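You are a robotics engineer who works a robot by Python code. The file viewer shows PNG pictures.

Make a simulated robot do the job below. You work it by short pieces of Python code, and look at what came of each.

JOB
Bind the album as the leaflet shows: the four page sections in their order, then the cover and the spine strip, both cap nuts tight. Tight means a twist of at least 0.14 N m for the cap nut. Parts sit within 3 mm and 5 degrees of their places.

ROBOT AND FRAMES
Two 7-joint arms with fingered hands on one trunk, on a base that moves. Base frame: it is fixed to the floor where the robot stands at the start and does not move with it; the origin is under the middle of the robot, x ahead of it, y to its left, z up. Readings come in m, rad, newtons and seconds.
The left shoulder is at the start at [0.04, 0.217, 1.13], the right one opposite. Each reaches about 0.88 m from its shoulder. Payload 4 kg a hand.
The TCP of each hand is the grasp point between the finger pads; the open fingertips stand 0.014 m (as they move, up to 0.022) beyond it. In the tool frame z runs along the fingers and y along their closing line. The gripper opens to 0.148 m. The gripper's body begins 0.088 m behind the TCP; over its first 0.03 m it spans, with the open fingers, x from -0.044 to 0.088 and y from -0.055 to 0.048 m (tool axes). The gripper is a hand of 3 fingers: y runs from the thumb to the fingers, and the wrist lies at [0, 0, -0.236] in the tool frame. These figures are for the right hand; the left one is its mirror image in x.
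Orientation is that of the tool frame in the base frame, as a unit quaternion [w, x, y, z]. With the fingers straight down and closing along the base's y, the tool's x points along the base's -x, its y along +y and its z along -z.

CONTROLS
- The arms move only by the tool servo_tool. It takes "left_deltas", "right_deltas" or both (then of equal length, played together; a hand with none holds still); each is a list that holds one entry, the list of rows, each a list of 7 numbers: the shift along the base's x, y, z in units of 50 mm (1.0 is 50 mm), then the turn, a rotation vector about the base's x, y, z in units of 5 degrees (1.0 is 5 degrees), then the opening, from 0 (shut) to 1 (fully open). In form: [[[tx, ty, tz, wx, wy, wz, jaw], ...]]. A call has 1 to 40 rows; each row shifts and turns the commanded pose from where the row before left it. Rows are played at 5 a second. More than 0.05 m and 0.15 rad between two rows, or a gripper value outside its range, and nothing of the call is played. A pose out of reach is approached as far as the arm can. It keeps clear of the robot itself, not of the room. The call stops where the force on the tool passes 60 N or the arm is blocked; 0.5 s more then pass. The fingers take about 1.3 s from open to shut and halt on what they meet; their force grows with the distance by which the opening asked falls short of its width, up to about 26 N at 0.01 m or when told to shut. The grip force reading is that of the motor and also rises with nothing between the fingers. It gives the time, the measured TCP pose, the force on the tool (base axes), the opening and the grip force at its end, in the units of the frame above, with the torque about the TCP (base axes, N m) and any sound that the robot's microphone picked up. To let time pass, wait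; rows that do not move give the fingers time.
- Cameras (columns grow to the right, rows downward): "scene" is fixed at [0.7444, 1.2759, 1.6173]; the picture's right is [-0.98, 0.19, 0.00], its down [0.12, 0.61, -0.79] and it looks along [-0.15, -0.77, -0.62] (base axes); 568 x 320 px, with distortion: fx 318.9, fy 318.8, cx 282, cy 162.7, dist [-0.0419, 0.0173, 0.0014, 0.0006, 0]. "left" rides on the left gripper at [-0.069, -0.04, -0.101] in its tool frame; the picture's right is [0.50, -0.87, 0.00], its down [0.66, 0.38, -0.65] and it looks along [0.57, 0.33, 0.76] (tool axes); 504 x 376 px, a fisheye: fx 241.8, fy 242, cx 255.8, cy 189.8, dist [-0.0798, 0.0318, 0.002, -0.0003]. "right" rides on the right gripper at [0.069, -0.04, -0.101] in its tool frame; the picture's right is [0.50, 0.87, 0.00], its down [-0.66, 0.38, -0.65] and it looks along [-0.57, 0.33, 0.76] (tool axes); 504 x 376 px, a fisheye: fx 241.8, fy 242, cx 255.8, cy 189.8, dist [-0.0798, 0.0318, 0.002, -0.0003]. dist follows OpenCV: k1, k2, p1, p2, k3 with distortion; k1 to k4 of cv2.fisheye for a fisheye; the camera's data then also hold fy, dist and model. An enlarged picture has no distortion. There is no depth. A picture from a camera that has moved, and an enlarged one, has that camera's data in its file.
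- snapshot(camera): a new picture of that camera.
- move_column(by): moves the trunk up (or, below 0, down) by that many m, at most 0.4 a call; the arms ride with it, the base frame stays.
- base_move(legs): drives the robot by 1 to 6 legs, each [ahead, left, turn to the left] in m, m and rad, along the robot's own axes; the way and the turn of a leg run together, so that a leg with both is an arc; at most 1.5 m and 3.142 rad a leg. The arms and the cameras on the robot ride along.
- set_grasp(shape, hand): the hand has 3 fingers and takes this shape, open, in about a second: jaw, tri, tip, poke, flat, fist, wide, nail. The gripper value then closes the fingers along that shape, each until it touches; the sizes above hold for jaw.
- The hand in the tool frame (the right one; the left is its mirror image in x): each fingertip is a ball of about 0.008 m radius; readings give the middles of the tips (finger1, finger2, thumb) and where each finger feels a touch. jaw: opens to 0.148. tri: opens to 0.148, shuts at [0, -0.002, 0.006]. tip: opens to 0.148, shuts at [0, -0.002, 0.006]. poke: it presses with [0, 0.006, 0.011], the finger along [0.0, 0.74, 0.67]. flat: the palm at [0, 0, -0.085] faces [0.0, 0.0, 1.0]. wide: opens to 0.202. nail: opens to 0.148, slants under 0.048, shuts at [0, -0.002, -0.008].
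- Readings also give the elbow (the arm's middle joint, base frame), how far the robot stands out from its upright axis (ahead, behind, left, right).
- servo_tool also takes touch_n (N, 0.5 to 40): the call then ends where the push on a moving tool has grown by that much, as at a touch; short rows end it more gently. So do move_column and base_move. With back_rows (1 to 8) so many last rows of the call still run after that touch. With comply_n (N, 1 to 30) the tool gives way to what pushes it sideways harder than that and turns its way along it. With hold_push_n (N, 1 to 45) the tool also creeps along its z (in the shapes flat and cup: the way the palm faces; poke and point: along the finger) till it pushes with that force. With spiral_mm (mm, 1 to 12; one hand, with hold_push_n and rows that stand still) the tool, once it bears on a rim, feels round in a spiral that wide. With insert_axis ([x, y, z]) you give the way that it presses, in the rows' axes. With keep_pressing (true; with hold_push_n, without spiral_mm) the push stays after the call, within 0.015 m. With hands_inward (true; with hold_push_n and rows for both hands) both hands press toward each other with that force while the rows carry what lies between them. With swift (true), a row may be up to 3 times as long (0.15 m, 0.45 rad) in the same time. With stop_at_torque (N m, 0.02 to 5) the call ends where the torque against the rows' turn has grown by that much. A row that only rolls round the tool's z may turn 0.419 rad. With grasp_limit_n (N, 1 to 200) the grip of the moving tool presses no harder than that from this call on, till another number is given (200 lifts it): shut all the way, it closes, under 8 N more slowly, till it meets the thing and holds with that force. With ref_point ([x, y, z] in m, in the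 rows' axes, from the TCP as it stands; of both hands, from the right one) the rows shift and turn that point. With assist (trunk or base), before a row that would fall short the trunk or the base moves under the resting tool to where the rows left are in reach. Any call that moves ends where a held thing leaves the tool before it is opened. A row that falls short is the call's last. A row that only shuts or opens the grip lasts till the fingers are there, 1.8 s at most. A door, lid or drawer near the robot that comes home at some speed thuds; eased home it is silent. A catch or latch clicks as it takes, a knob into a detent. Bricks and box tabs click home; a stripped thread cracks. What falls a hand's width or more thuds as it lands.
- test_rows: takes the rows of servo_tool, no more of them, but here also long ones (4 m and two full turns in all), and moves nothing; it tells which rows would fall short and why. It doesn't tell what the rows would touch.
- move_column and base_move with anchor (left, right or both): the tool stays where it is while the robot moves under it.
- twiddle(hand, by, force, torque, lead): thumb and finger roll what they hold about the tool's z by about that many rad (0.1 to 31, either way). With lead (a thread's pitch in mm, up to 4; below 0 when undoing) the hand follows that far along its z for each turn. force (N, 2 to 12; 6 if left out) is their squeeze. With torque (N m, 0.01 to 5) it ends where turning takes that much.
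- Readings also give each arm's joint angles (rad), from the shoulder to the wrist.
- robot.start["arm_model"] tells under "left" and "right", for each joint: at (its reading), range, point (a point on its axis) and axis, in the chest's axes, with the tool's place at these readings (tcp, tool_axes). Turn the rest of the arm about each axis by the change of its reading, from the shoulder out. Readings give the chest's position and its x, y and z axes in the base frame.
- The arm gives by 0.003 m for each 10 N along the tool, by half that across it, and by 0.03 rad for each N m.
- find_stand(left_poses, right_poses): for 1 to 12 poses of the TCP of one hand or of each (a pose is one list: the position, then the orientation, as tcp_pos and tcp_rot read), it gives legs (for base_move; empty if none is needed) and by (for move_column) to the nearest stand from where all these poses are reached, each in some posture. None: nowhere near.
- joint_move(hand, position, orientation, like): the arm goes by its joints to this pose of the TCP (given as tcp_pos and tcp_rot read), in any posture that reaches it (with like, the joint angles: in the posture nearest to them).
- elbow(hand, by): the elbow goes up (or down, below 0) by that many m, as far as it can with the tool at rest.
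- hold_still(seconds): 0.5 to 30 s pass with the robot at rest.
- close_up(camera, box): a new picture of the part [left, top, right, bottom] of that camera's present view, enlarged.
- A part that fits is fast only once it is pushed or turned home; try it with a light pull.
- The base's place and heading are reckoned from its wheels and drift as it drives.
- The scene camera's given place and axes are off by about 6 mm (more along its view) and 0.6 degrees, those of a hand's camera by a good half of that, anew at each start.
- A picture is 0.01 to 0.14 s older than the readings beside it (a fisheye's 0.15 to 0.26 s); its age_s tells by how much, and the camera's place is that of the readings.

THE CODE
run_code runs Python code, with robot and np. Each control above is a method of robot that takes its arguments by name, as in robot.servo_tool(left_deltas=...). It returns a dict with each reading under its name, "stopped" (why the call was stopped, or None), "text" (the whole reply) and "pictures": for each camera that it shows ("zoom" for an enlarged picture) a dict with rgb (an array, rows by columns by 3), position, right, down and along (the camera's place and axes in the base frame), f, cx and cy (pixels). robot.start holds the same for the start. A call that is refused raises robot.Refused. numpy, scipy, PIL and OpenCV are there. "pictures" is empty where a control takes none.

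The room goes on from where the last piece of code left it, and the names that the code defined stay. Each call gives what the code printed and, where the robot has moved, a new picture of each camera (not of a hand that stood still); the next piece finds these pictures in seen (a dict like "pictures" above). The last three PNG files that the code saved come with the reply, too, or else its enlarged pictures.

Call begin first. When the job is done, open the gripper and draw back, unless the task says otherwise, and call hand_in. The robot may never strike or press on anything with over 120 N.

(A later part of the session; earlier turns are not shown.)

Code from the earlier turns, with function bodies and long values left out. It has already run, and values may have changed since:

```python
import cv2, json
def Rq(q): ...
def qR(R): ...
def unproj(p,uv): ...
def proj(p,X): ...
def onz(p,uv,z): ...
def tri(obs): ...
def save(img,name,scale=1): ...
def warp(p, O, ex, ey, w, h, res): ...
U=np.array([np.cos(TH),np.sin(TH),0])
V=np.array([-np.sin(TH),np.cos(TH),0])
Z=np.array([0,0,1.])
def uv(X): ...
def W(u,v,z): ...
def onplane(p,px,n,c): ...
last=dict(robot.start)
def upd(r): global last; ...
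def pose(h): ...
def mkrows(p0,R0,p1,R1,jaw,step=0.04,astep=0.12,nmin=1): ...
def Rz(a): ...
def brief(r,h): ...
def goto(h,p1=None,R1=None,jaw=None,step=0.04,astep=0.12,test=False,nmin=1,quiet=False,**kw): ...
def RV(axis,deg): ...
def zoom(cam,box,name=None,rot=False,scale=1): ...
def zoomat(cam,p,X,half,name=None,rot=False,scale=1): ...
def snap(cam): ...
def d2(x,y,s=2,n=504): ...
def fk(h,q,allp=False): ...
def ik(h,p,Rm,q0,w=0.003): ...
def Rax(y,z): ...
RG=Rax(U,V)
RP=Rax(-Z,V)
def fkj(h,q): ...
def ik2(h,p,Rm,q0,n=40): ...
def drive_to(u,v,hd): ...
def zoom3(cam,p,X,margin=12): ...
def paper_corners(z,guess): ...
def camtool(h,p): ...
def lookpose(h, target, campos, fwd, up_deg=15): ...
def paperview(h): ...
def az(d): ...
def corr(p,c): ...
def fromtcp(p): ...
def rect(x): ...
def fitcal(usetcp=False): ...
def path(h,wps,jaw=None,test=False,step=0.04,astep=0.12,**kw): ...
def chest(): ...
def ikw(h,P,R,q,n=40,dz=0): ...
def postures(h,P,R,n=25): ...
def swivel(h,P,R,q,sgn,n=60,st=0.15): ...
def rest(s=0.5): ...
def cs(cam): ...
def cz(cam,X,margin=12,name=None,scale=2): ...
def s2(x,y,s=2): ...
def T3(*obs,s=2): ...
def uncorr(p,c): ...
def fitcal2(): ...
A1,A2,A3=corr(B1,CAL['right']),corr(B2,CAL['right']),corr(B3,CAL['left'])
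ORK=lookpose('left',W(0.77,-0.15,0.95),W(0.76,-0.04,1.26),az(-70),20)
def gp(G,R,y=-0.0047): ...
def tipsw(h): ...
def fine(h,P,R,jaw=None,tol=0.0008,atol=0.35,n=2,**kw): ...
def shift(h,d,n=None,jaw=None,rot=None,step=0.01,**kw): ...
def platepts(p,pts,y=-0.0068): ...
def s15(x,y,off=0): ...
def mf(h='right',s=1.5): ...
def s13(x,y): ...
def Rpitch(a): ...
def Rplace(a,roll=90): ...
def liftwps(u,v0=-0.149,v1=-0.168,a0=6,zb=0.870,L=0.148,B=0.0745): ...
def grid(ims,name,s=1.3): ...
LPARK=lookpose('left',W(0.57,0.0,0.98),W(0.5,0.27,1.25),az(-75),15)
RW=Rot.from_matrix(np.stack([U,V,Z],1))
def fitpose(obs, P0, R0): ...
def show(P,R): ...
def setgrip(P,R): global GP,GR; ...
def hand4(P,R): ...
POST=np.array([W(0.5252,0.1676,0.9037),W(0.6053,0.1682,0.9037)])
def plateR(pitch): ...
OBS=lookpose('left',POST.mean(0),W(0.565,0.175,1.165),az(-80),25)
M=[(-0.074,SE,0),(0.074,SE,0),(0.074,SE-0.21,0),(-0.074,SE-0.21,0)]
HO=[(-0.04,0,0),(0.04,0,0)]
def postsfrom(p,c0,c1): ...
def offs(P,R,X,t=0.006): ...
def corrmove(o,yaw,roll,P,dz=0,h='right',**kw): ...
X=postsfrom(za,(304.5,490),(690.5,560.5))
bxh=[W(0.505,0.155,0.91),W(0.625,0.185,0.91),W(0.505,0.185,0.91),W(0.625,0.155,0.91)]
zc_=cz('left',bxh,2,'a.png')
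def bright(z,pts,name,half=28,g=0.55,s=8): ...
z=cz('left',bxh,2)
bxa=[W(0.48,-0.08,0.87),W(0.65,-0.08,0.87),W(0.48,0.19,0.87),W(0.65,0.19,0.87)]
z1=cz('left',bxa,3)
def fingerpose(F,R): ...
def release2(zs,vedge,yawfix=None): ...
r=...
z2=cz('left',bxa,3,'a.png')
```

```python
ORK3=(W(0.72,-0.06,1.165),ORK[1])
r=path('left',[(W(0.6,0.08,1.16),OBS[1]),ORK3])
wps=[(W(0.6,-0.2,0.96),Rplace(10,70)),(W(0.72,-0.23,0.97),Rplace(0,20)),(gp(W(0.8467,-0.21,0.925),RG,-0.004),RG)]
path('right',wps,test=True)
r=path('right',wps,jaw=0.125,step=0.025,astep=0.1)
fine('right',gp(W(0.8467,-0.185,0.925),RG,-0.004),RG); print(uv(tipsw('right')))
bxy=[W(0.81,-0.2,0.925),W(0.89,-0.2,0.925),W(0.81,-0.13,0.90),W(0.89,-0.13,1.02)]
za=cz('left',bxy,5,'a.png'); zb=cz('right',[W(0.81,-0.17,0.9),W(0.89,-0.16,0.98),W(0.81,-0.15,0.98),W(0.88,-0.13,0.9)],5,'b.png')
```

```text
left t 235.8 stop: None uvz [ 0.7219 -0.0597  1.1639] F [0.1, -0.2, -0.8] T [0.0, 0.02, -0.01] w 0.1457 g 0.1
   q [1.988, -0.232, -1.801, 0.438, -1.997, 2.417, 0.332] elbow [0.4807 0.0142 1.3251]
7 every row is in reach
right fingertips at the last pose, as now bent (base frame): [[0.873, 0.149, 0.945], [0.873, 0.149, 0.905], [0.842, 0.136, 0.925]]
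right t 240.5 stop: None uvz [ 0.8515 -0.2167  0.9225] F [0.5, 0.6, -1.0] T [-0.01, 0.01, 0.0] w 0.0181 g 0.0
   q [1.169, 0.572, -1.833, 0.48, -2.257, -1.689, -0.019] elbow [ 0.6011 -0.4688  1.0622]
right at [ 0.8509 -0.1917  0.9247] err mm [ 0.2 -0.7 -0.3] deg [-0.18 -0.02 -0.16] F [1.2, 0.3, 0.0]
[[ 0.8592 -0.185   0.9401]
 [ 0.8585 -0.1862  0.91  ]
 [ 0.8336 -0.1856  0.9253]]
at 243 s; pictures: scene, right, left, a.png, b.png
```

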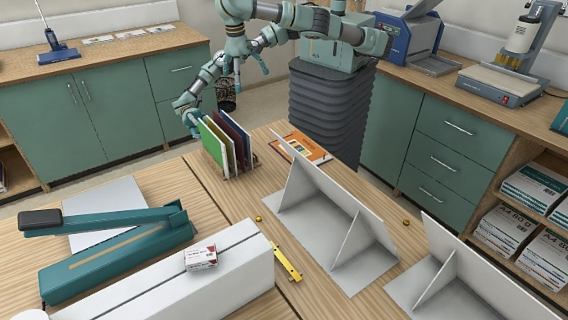

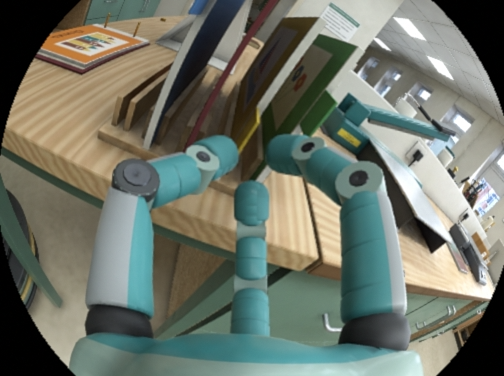

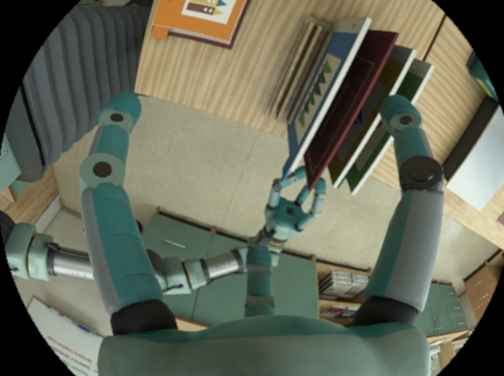

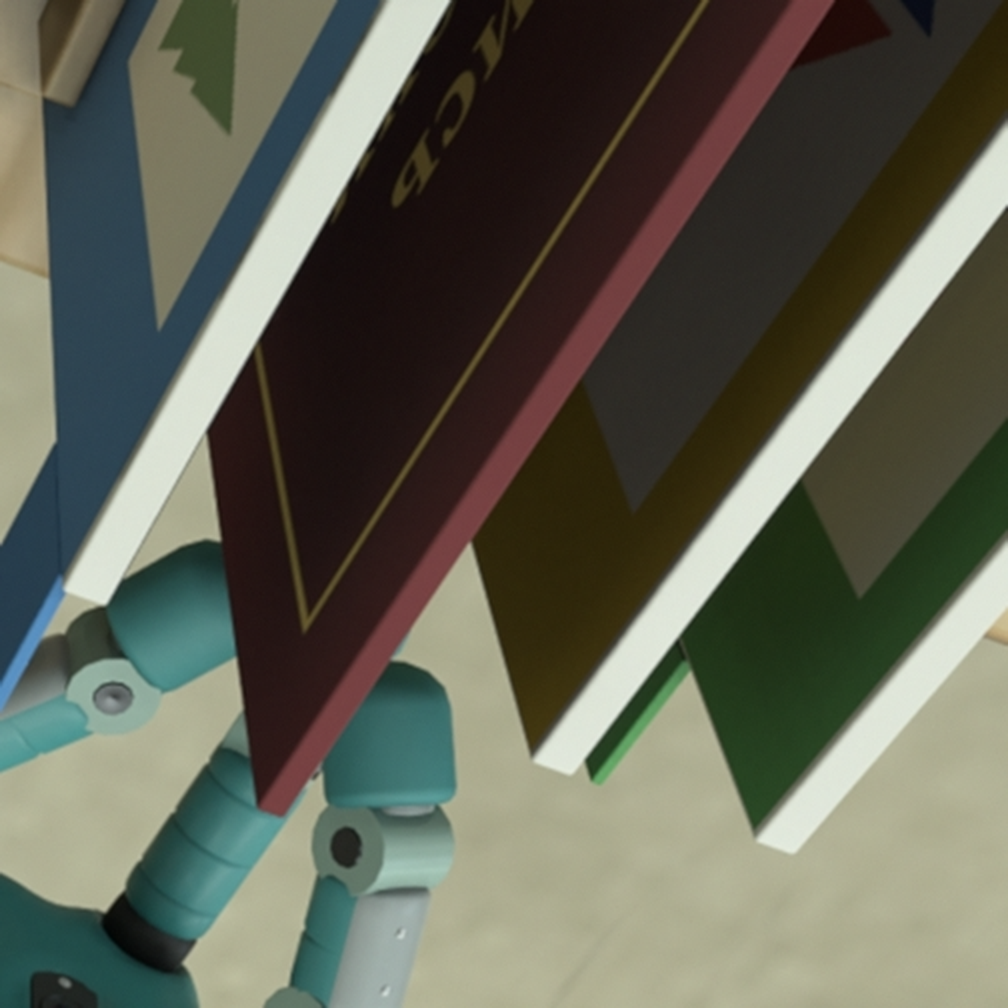

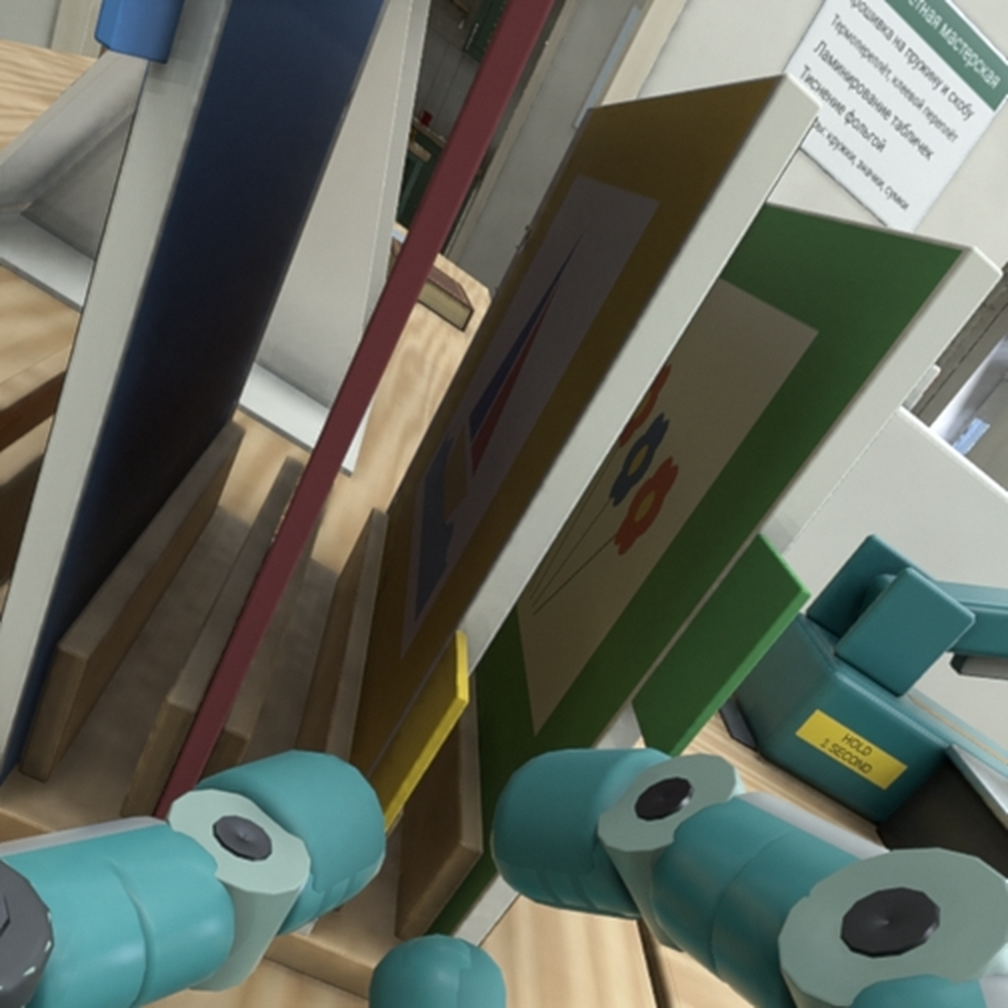

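```python
print('tab top outer',*T3((A2,(543,761)),(zb,(461,700))),'tab root',*T3((A2,(526,703)),(zb,(455,632))))
print(uv(onplane(zb,[s2(461,700),s2(468,702)],V,-0.1615)))
print('ye top',*T3((za,(533,761)),(zb,(783,74))))
```

```text
tab top outer [ 0.8451 -0.1646  0.9425] [0.0004, 0.0004] tab root [ 0.8447 -0.139   0.9417] [0.0005, 0.0005]
[[ 0.8457 -0.1615  0.9409]
 [ 0.8467 -0.1615  0.9411]]
ye top [ 0.8443 -0.1378  1.0163] [0.0, 0.0]
at 243 s; pictures: none, as the robot has not moved
```

```python
r=shift('right',W(0,0.032,0.001),step=0.005,touch_n=2.5); rest(); print(uv(tipsw('right')))
i1=cs('right')
if not r['stopped']:
    r=shift('right',[0,0,0],n=2,jaw=0.0,grasp_limit_n=8); print(r['right_fingertips'])
    i2=cs('right')
    r=shift('right',W(0,-0.03,0),step=0.006,touch_n=6); print(mf())
    i3=cs('right')
    save(np.hstack([i1['rgb'],i2['rgb'],i3['rgb']]),'a.png')
```

```text
right t 246.0 stop: None uvz [ 0.8478 -0.1571  0.9285] F [0.5, -0.2, 0.2] T [0.01, 0.0, 0.01] w 0.0181 g 0.1
[[ 0.8561 -0.1503  0.944 ]
 [ 0.8553 -0.1515  0.9139]
 [ 0.8304 -0.151   0.9292]]
right t 247.9 stop: None uvz [ 0.8476 -0.1568  0.9287] F [-0.5, 0.2, 0.7] T [-0.03, 0.0, 0.02] w 0.0028 g 7.5
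    right_touch: [[0.0038, 0.0003, 0.0044], [-0.0038, 0.0021, 0.005], [0.0004, -0.0023, 0.0056]]
[[0.0055, 0.0038, 0.0051], [-0.007, 0.005, 0.005], [0.0, -0.0078, 0.0057]]
right t 249.7 stop: None uvz [ 0.8484 -0.1875  0.9285] F [-0.2, 0.9, 0.1] T [0.02, -0.01, 0.02] w 0.003 g 8.5
    right_touch: [[0.0038, -0.0005, 0.0049], [-0.0042, 0.0004, 0.005], [0.0005, -0.0038, 0.0057]]
[-0.1246  0.0646 -0.09  ]
at 251 s; pictures: scene, right, a.png
```

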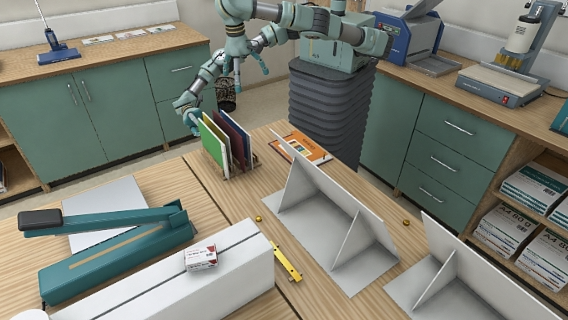

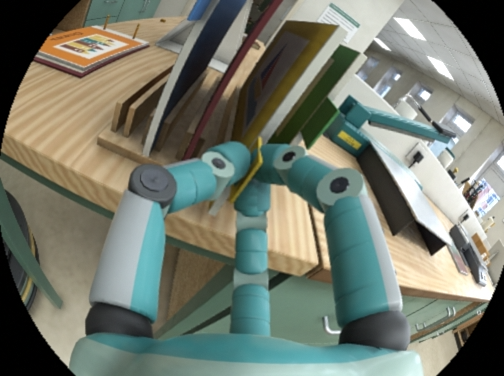

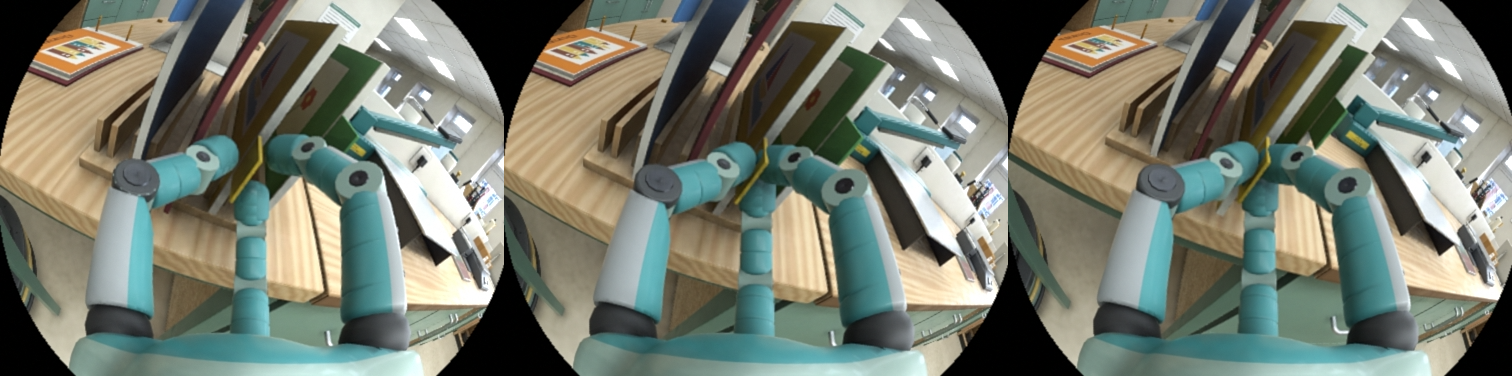

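```python
r=shift('right',W(0,-0.051,0),step=0.008,touch_n=6)
r=shift('right',[0,0,0],n=3,jaw=0.17); rest()
bxy=[W(0.81,-0.26,0.925),W(0.89,-0.26,0.925),W(0.81,-0.13,0.90),W(0.89,-0.13,1.02),W(0.85,-0.23,1.02)]
za=cz('left',bxy,5,'a.png')
fine('right',gp(W(0.8475,-0.232,0.945),RG,-0.005),RG,touch_n=3); print(uv(tipsw('right')))
zb=cz('right',[W(0.84,-0.24,0.9),W(0.89,-0.16,0.98),W(0.845,-0.22,1.02),W(0.88,-0.13,0.9)],5,'b.png')
```

```text
right t 253.8 stop: None uvz [ 0.8493 -0.2388  0.9272] F [-0.4, 0.3, 0.8] T [-0.02, 0.03, 0.0] w 0.0023 g 8.3
    right_touch: [[0.0046, -0.0011, 0.0058], [-0.0048, -0.0007, 0.005], [0.0006, -0.0041, 0.0063]]
right t 255.4 stop: None uvz [ 0.8493 -0.239   0.9272] F [-0.6, 0.2, 0.1] T [-0.03, -0.01, -0.05] w 0.0254 g 0.0
right at [ 0.853  -0.2365  0.945 ] err mm [0.5 1.5 0. ] deg [0.14 0.09 0.13] F [0.0, 0.3, 0.3]
[[ 0.8628 -0.2315  0.9621]
 [ 0.8638 -0.2306  0.9281]
 [ 0.8331 -0.2306  0.9446]]
at 259 s; pictures: scene, right, a.png, b.png
```

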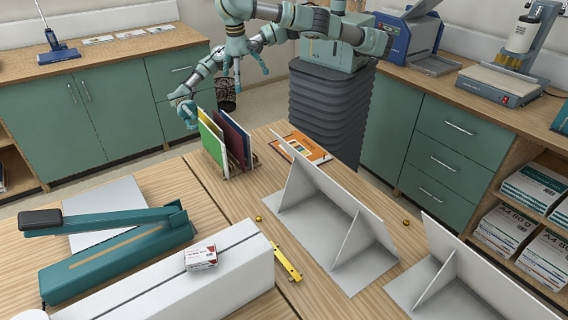

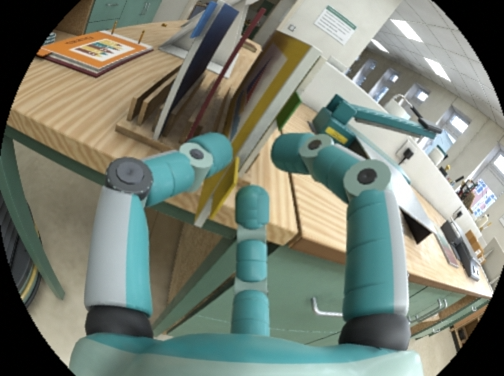

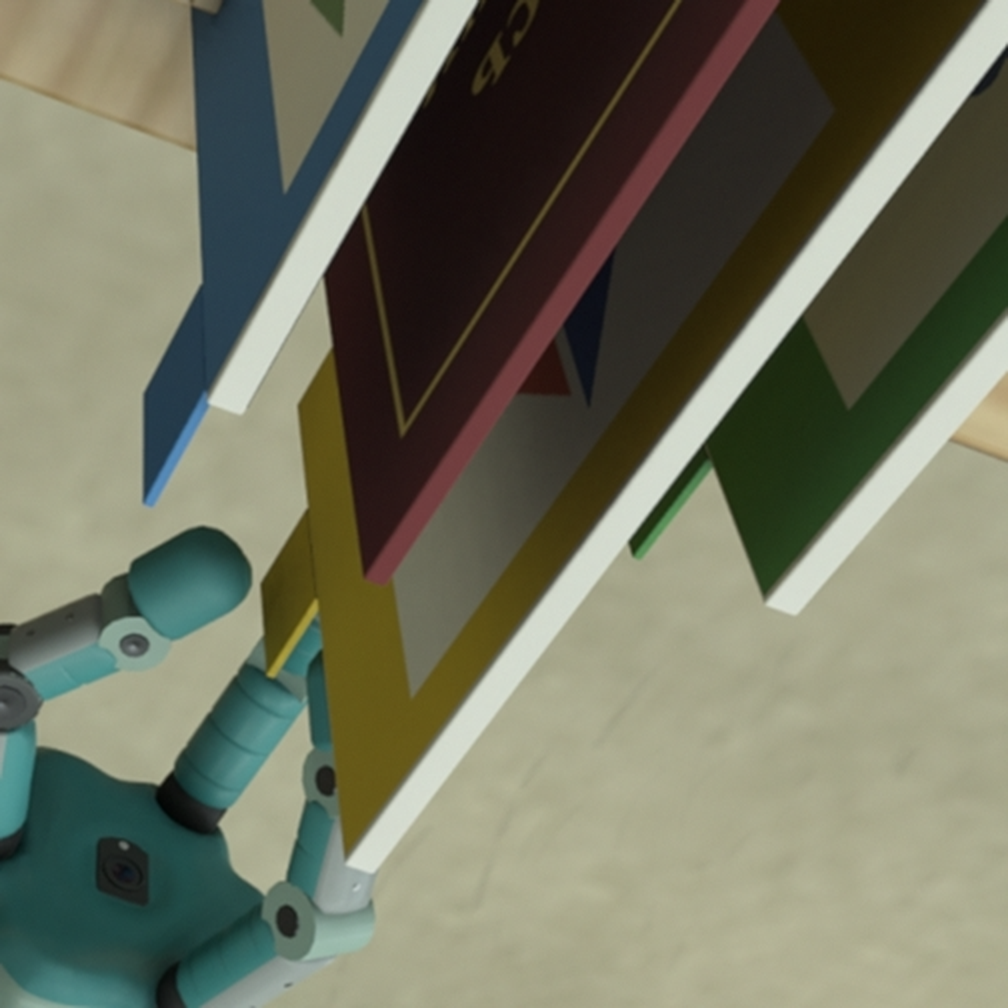

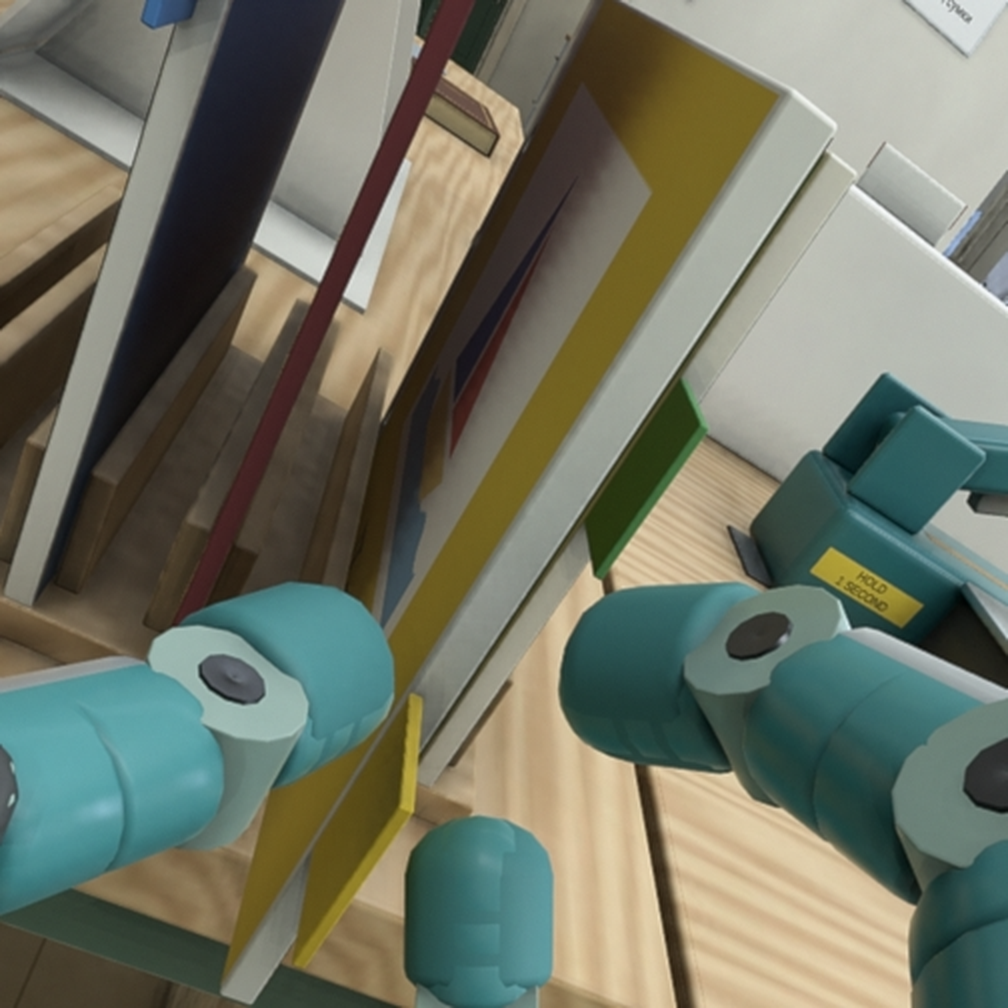

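```python
X_,e=T3((za,(346,862)),(zb,(785,88))); print(X_,e, T3((za,(268,672)),(zb,(401,808))))
uy=X_[0]+0.003; ve=X_[1]
for dep in (0.01,0.035,0.061):
    r=goto('right',gp(W(uy,ve+dep,0.945),RG,-0.005),RG,step=0.005,touch_n=2.5)
    if r['stopped']: break
    rest()
print(uv(tipsw('right')))
za=cz('left',bxy,5,'a.png')
```

```text
[ 0.8449 -0.2177  1.0163] [0.0004, 0.0004] (array([ 0.8454, -0.2415,  0.9406]), [0.0001, 0.0001])
right t 261.0 stop: None uvz [ 0.8529 -0.2127  0.9459] F [0.1, 0.3, 0.0] T [0.0, -0.01, 0.02] w 0.0254 g 0.1
right t 263.0 stop: None uvz [ 0.8525 -0.1897  0.9455] F [-0.1, -0.2, 0.7] T [-0.01, 0.01, -0.01] w 0.0254 g 0.0
right t 265.2 stop: None uvz [ 0.8544 -0.163   0.9448] F [0.3, -0.6, -0.5] T [0.01, 0.05, -0.02] w 0.0254 g 0.0
[[ 0.8642 -0.158   0.9618]
 [ 0.865  -0.1571  0.9278]
 [ 0.8344 -0.1571  0.9444]]
at 266 s; pictures: scene, right, a.png
```

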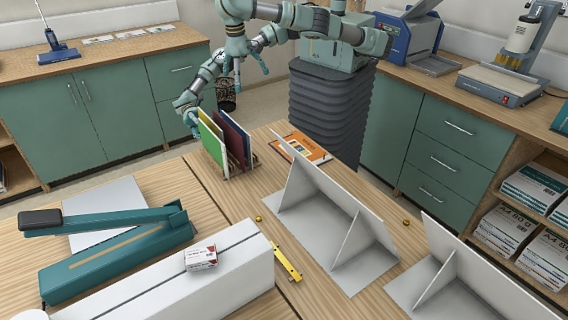

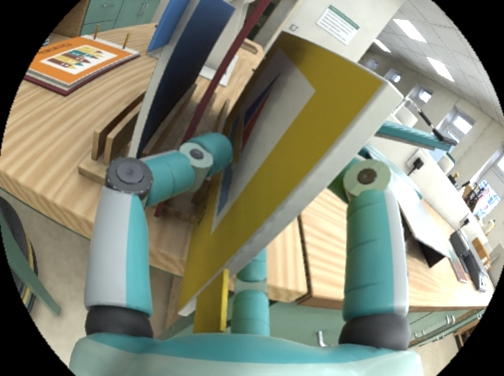

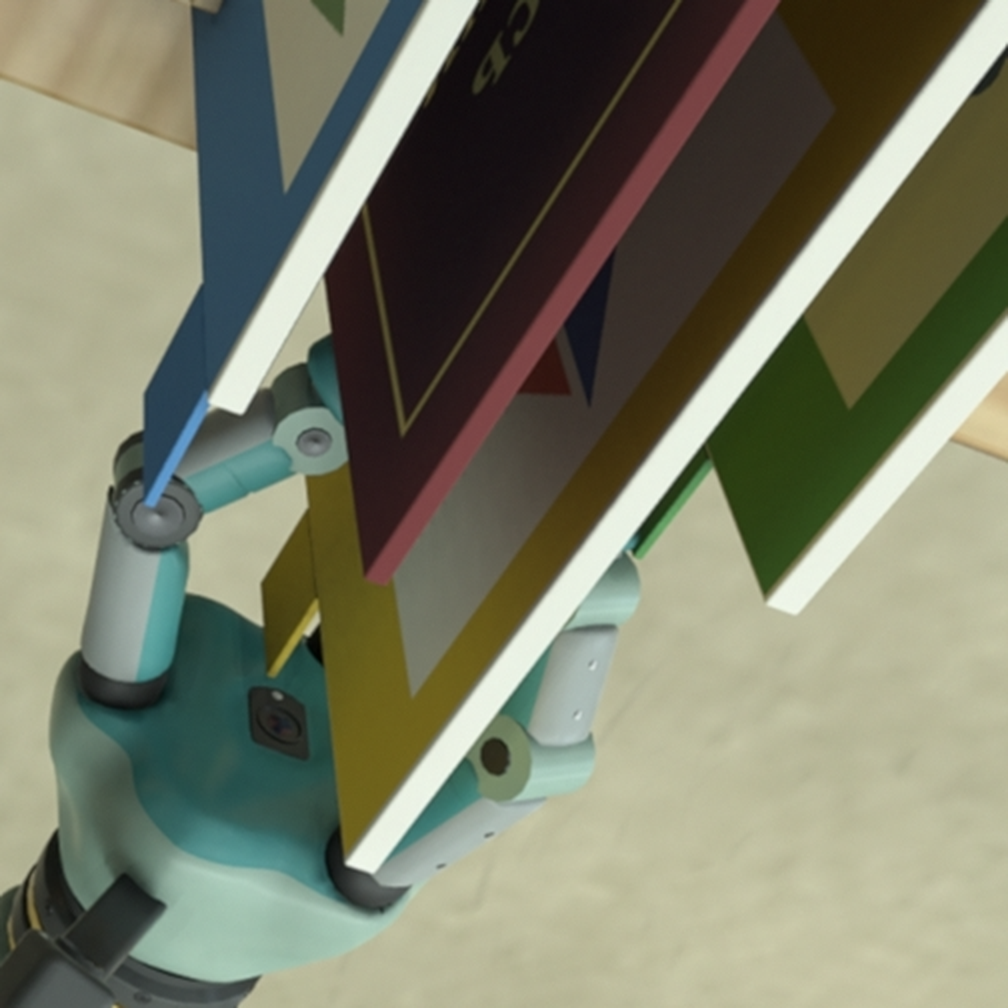

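```python
r=shift('right',W(-0.001,0,0),n=1)
r=shift('right',[0,0,0],n=3,jaw=0.0,grasp_limit_n=200); print(r['right_fingertips'],mf())
r=path('left',[(W(0.6,0.05,1.18),ORK[1]),LPARK])
def liftw(u,v0,v1,L=0.148,B=0.0745,amax=20):
    out=[]
    for a in np.linspace(0,amax,5)[1:]:
        zg=0.870+L*np.sin(np.radians(a))+B*np.cos(np.radians(a)); v=v0+(v1-v0)*min(1,a/10)
        out.append((gp(W(u,v,zg),Rpitch(a),-0.005),Rpitch(a)))
    return out
wl=liftw(uy,-0.157,-0.172)
up=[(gp(W(uy,-0.175,1.05),Rpitch(20),-0.005),Rpitch(20)),(gp(W(uy,-0.19,1.19),Rpitch(20),-0.005),Rpitch(20))]
car=[(W(0.72,-0.17,1.19),Rplace(20,10)),(W(0.65,-0.14,1.13),Rplace(20,35)),(W(0.59,-0.09,1.07),Rplace(20,65)),(W(0.565,-0.05,1.04),Rplace(20,90))]
path('right',wl+up+car,test=True)
```

```text
right t 266.3 stop: None uvz [ 0.8524 -0.1631  0.9443] F [-0.5, 0.4, 0.0] T [0.03, 0.01, -0.01] w 0.0254 g 0.0
right t 268.2 stop: None uvz [ 0.8524 -0.1625  0.9444] F [-0.4, 0.6, 0.0] T [0.0, -0.04, -0.01] w 0.0076 g 25.6
    right_touch: [-, -, [-0.0002, -0.0062, 0.0056]]
[[0.0044, 0.0037, 0.0039], [-0.0054, 0.0045, 0.0038], [0.0002, -0.011, 0.005]] [0.1326 0.7377 0.01  ]
left t 272.1 stop: None uvz [0.5246 0.1687 1.1851] F [-0.7, 0.5, 0.7] T [0.01, 0.0, -0.01] w 0.1457 g 0.0
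   q [1.906, 0.916, -1.339, 1.686, -1.81, 2.196, 0.653] elbow [0.2728 0.349  1.2752]
   off by [-0.0015  0.0047  0.0017] 0.3 deg
15 every row is in reach
right fingertips at the last pose, as now bent (base frame): [[0.543, 0.181, 1.034], [0.534, 0.177, 1.034], [0.537, 0.185, 1.047]]
at 272 s; pictures: scene, right, left
```

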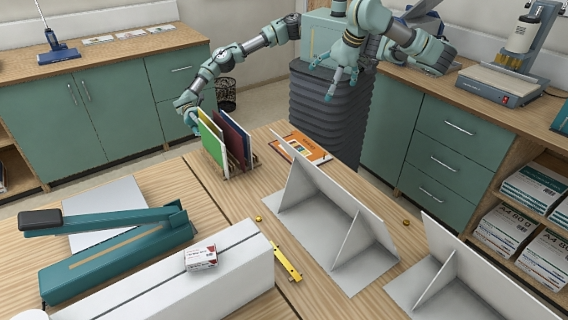

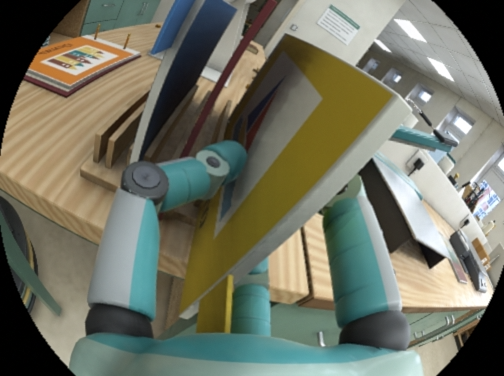

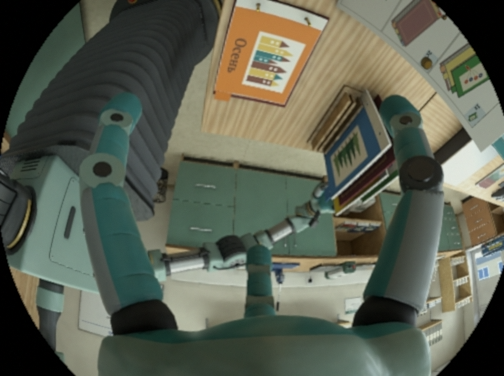

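```python
r=path('right',wl,step=0.005,astep=0.03,touch_n=6)
if not r['stopped']: r=path('right',up[:1],step=0.005,touch_n=5)
print(mf()); i1=cs('right')
if not r['stopped']: r=path('right',up[1:],step=0.008,touch_n=5)
print(mf())
zs=cz('scene',[W(0.85,-0.3,1.3),W(0.85,0.1,0.87),W(0.7,0.1,0.87),W(0.85,-0.2,0.87)],10,'b.png'); save(i1['rgb'],'a.png')
```

```text
right t 276.1 stop: None uvz [ 0.8537 -0.1784  0.9925] F [0.4, -0.3, -0.6] T [0.04, 0.03, 0.0] w 0.0072 g 25.8
   q [1.648, 0.695, -2.215, 1.038, -2.564, -1.105, -0.045] elbow [ 0.6112 -0.5046  1.1911]
right t 279.1 stop: None uvz [ 0.853  -0.1813  1.0515] F [0.5, -0.3, -0.1] T [-0.03, -0.04, 0.02] w 0.0072 g 25.6
   q [1.782, 0.723, -2.246, 1.103, -2.588, -1.105, 0.058] elbow [ 0.6118 -0.518   1.2288]
[ 0.154   0.2059 -1.48  ]
right t 286.7 stop: None uvz [ 0.8534 -0.1936  1.1928] F [-0.2, -0.2, -0.8] T [-0.09, -0.03, 0.01] w 0.0072 g 26.1
   q [2.054, 0.719, -2.299, 1.075, -2.613, -1.239, 0.358] elbow [ 0.5896 -0.5257  1.3065]
[ 0.0185  0.0682 -1.49  ]
at 288 s; pictures: scene, right, b.png, a.png
```

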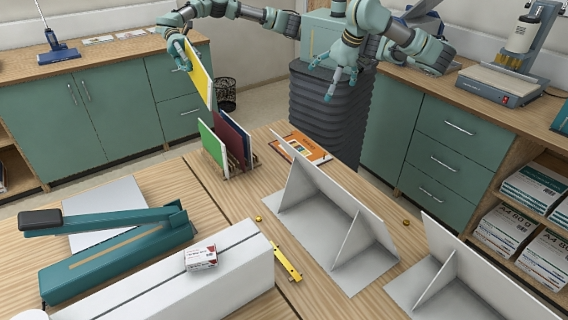

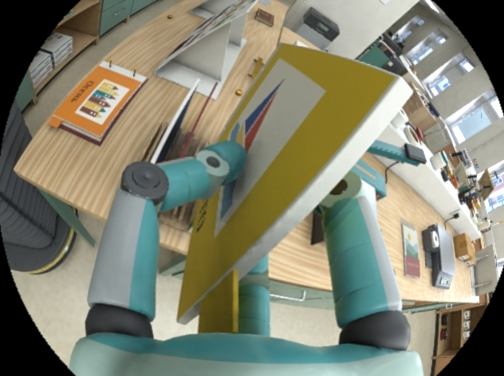

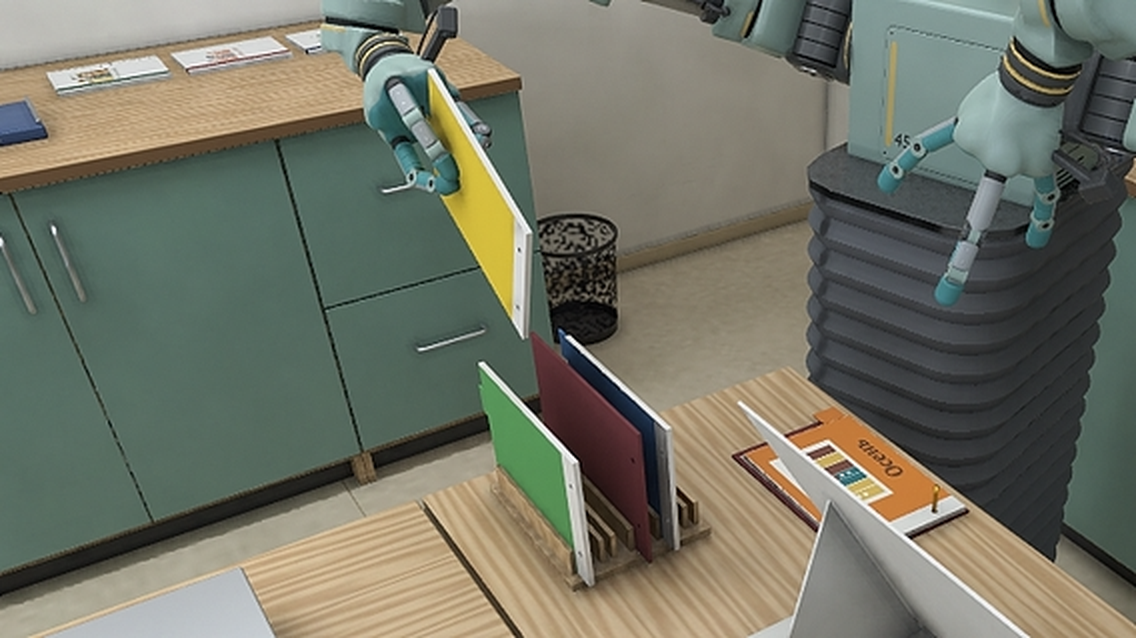

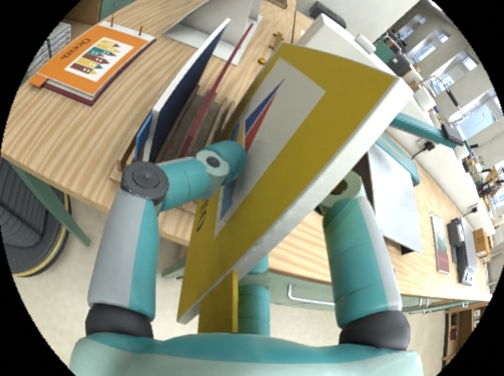

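```python
r=path('right',car,step=0.012,astep=0.05); print(mf())
def prepos(pitch,dv=-0.03,dz=0.025):
    r=path('right',[hand4(POST.mean(0)+W(0,dv-0.02,dz+0.03),plateR(pitch+2)),hand4(POST.mean(0)+W(0,dv,dz),plateR(pitch))],step=0.01,astep=0.04,touch_n=4)
    r=path('left',[OBS]); rest(1)
    return lookboth()
def lookboth():
    za=cz('left',[W(0.48,0.11,0.92),W(0.65,0.19,0.92),W(0.48,0.19,0.92)],3,'a.png')
    zb=cz('left',[W(0.48,-0.075,0.95),W(0.65,-0.075,0.95),W(0.48,0.16,0.92),W(0.65,0.16,0.92)],3,'b.png')
    return za,zb
za,zb=prepos(8.5)
```

```text
right t 298.2 stop: None uvz [ 0.5661 -0.0492  1.0379] F [-0.1, 0.2, -1.2] T [-0.05, -0.02, 0.01] w 0.0072 g 25.5
   q [1.393, 0.833, -1.614, 2.323, -2.545, 0.438, 0.578] elbow [ 0.5947 -0.55    1.1399]
[-0.0278 -0.1404 -1.36  ]
right t 305.4 stop: None uvz [ 0.5651 -0.0006  0.9414] F [0.8, -0.1, -1.3] T [-0.06, -0.02, 0.02] w 0.0072 g 25.9
   q [0.686, 0.635, -1.211, 2.08, -2.639, 0.291, 0.215] elbow [ 0.5192 -0.5149  0.9574]
left t 307.2 stop: None uvz [0.5719 0.1229 1.0494] F [-0.7, 0.0, 0.4] T [0.0, -0.01, -0.02] w 0.1457 g 0.0
   q [1.841, 0.545, -1.669, 1.813, -2.241, 2.225, 0.846] elbow [0.3912 0.2722 1.2751]
at 308 s; pictures: scene, right, left, a.png, b.png
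```

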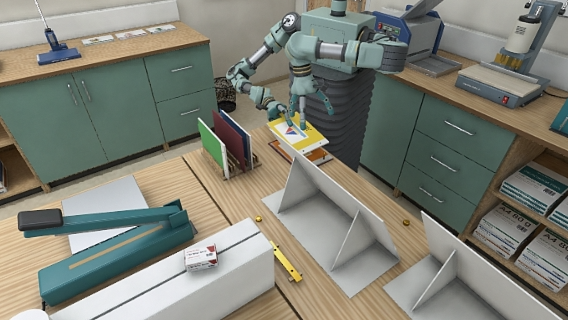

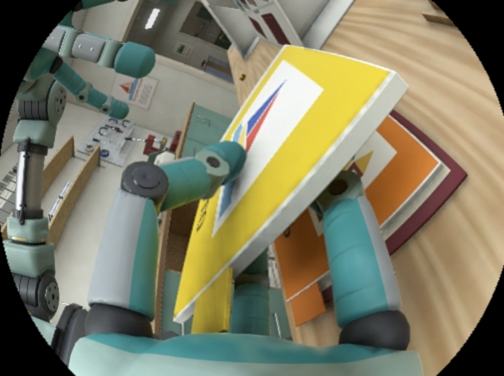

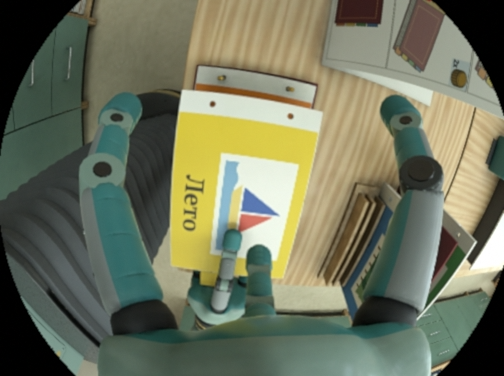

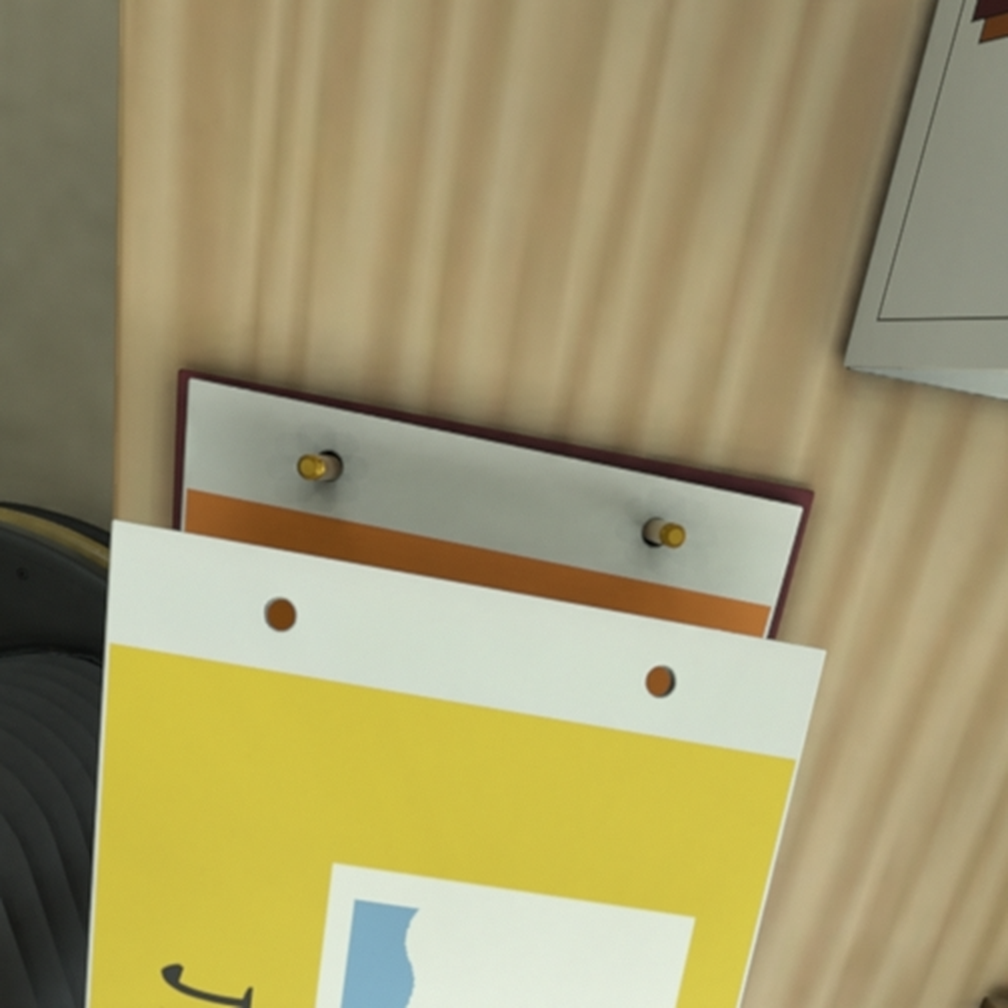

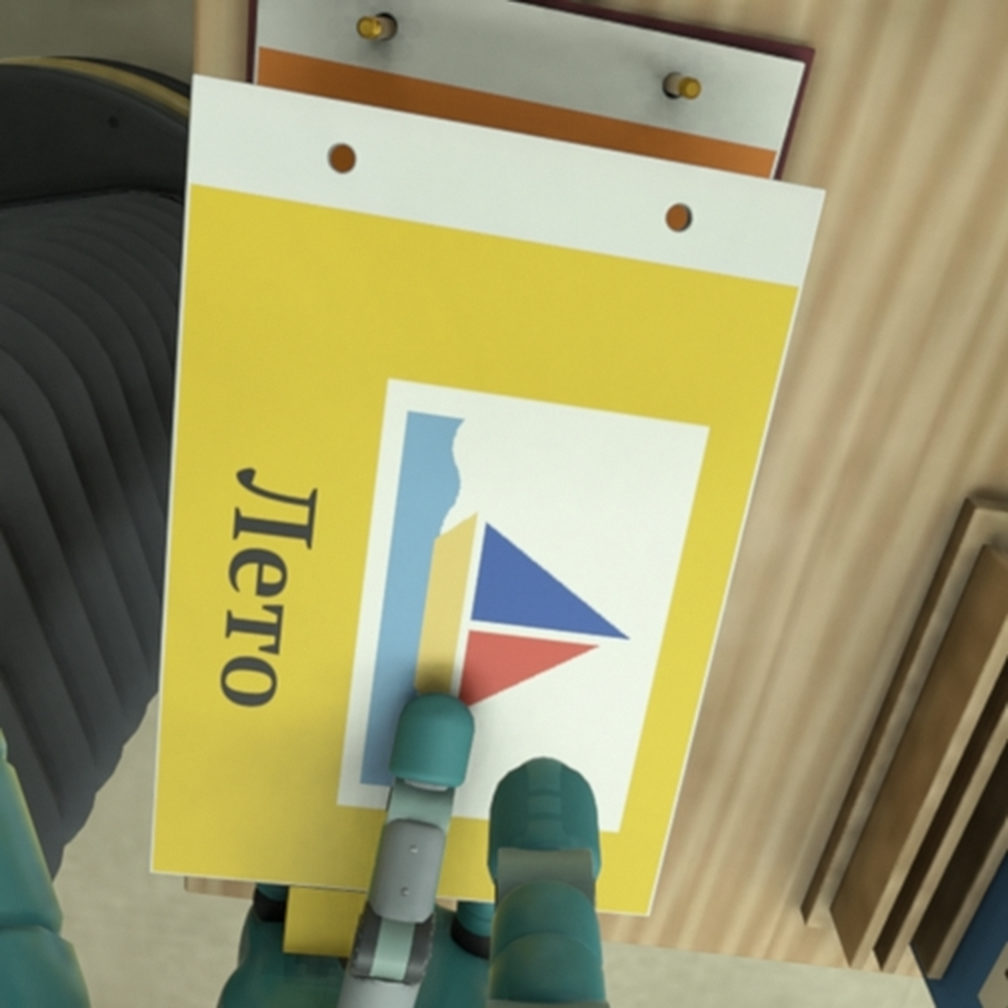

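```python
def measure(pp,ca,cb,Mm=None,t=0.006):
    Mm=Mm or M
    X=postsfrom(za,*pp)
    obs=[(za,s2(*c),m) for c,m in zip(ca,Mm[:2]+HO)]+[(zb,s2(*c),m) for c,m in zip(cb,Mm[2:])]
    P,R,res=fitpose(obs,POST.mean(0)+0.02*Z,plateR(8)); show(P,R); print(res.round(2)); setgrip(P,R)
    print('in tool',GP,(GR*(RP.inv()*RW).inv()).as_rotvec(degrees=True).round(1))
    return (X,P,R)+offs(P,R,X,t)
X,P,R,o,yaw,roll,gap=measure([(309,466.5),(673.5,535.5)],[(112,519),(826,651),(280.5,614),(661,681.5)],[(650,915),(150,871)])
```

```text
posts [[0.5219, 0.1683, 0.9001], [0.6019, 0.169, 0.9001]]
holes mid [0.5628 0.1413 0.9248] yaw,pitch,roll [ 0.71 -9.03  2.85]
[ 0.04  0.23  0.16  0.02 -0.03  0.05 -0.07 -0.03  0.41 -0.2  -0.51 -0.15]
in tool [-0.0112 -0.0016  0.1421] [-2.2 -4.5  1.9]
need [-0.7 27.9  0. ] yaw 0.25 far side high by -2.82 gap mm 18.7
at 308 s; pictures: none, as the robot has not moved
```

```python
r=corrmove(o,yaw,roll,P,dz=0.003-gap,touch_n=2); rest(1)
def thru(name='a.png'):
    z=cz('left',bxh,2); bright(z,X,name); return z
zt=thru(); save(zt['rgb'],'b.png',2)
```

```text
right t 310.1 stop: None uvz [0.5636 0.0274 0.9264] F [0.2, 0.2, -1.9] T [-0.1, -0.05, 0.02] w 0.0072 g 26.4
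    right_touch: [-, -, [0.0007, -0.0073, 0.0051]]
at 311 s; pictures: scene, right, a.png, b.png
```

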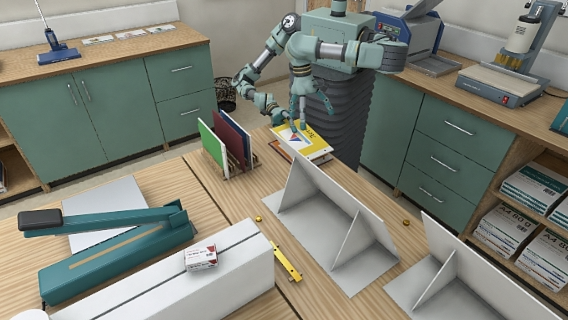

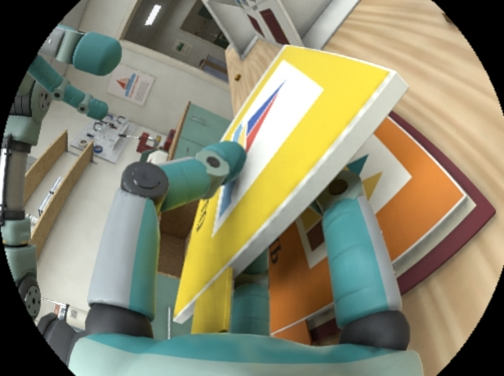

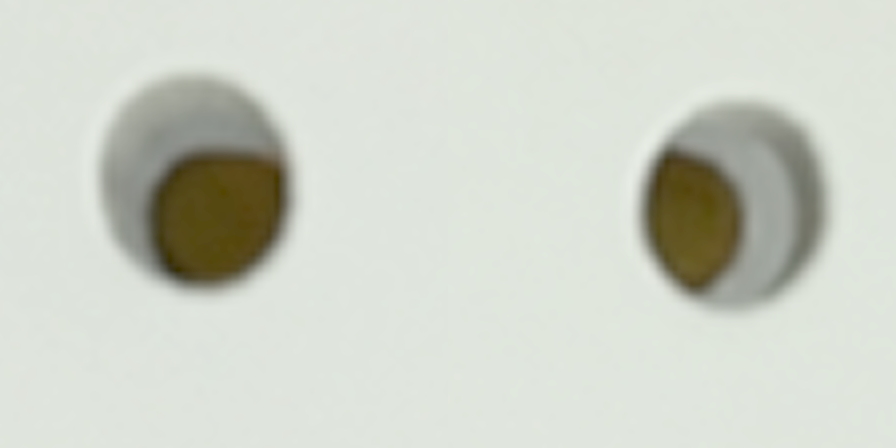

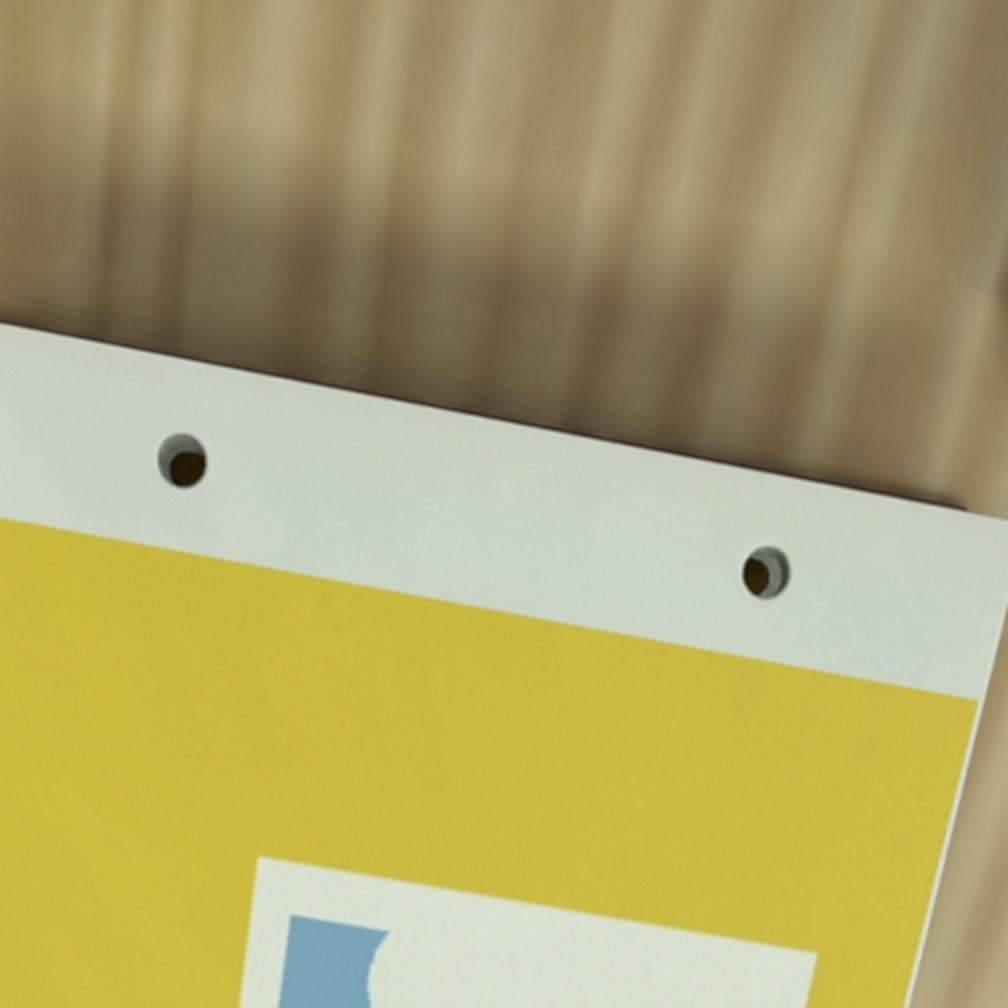

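```python
r=shift('right',W(-0.0005,-0.0005,-0.003),n=3,touch_n=2); rest(); zt=thru('a.png')
r=shift('right',W(0,0,-0.008),n=6,touch_n=2); print(mf()); zt=thru('b.png')
```

```text
right t 312.1 stop: None uvz [0.5635 0.0261 0.9212] F [0.2, 0.0, -2.3] T [-0.05, -0.04, -0.01] w 0.0072 g 25.8
    right_touch: [-, -, [0.0009, -0.0071, 0.0051]]
right t 314.2 stop: None uvz [0.5631 0.025  0.9152] F [0.2, 0.8, -2.4] T [-0.08, -0.02, 0.01] w 0.0072 g 25.8
    right_touch: [-, -, [-0.0002, -0.0074, 0.0055]]
[ 0.3411 -0.1687 -1.33  ]
at 316 s; pictures: scene, right, a.png, b.png
```

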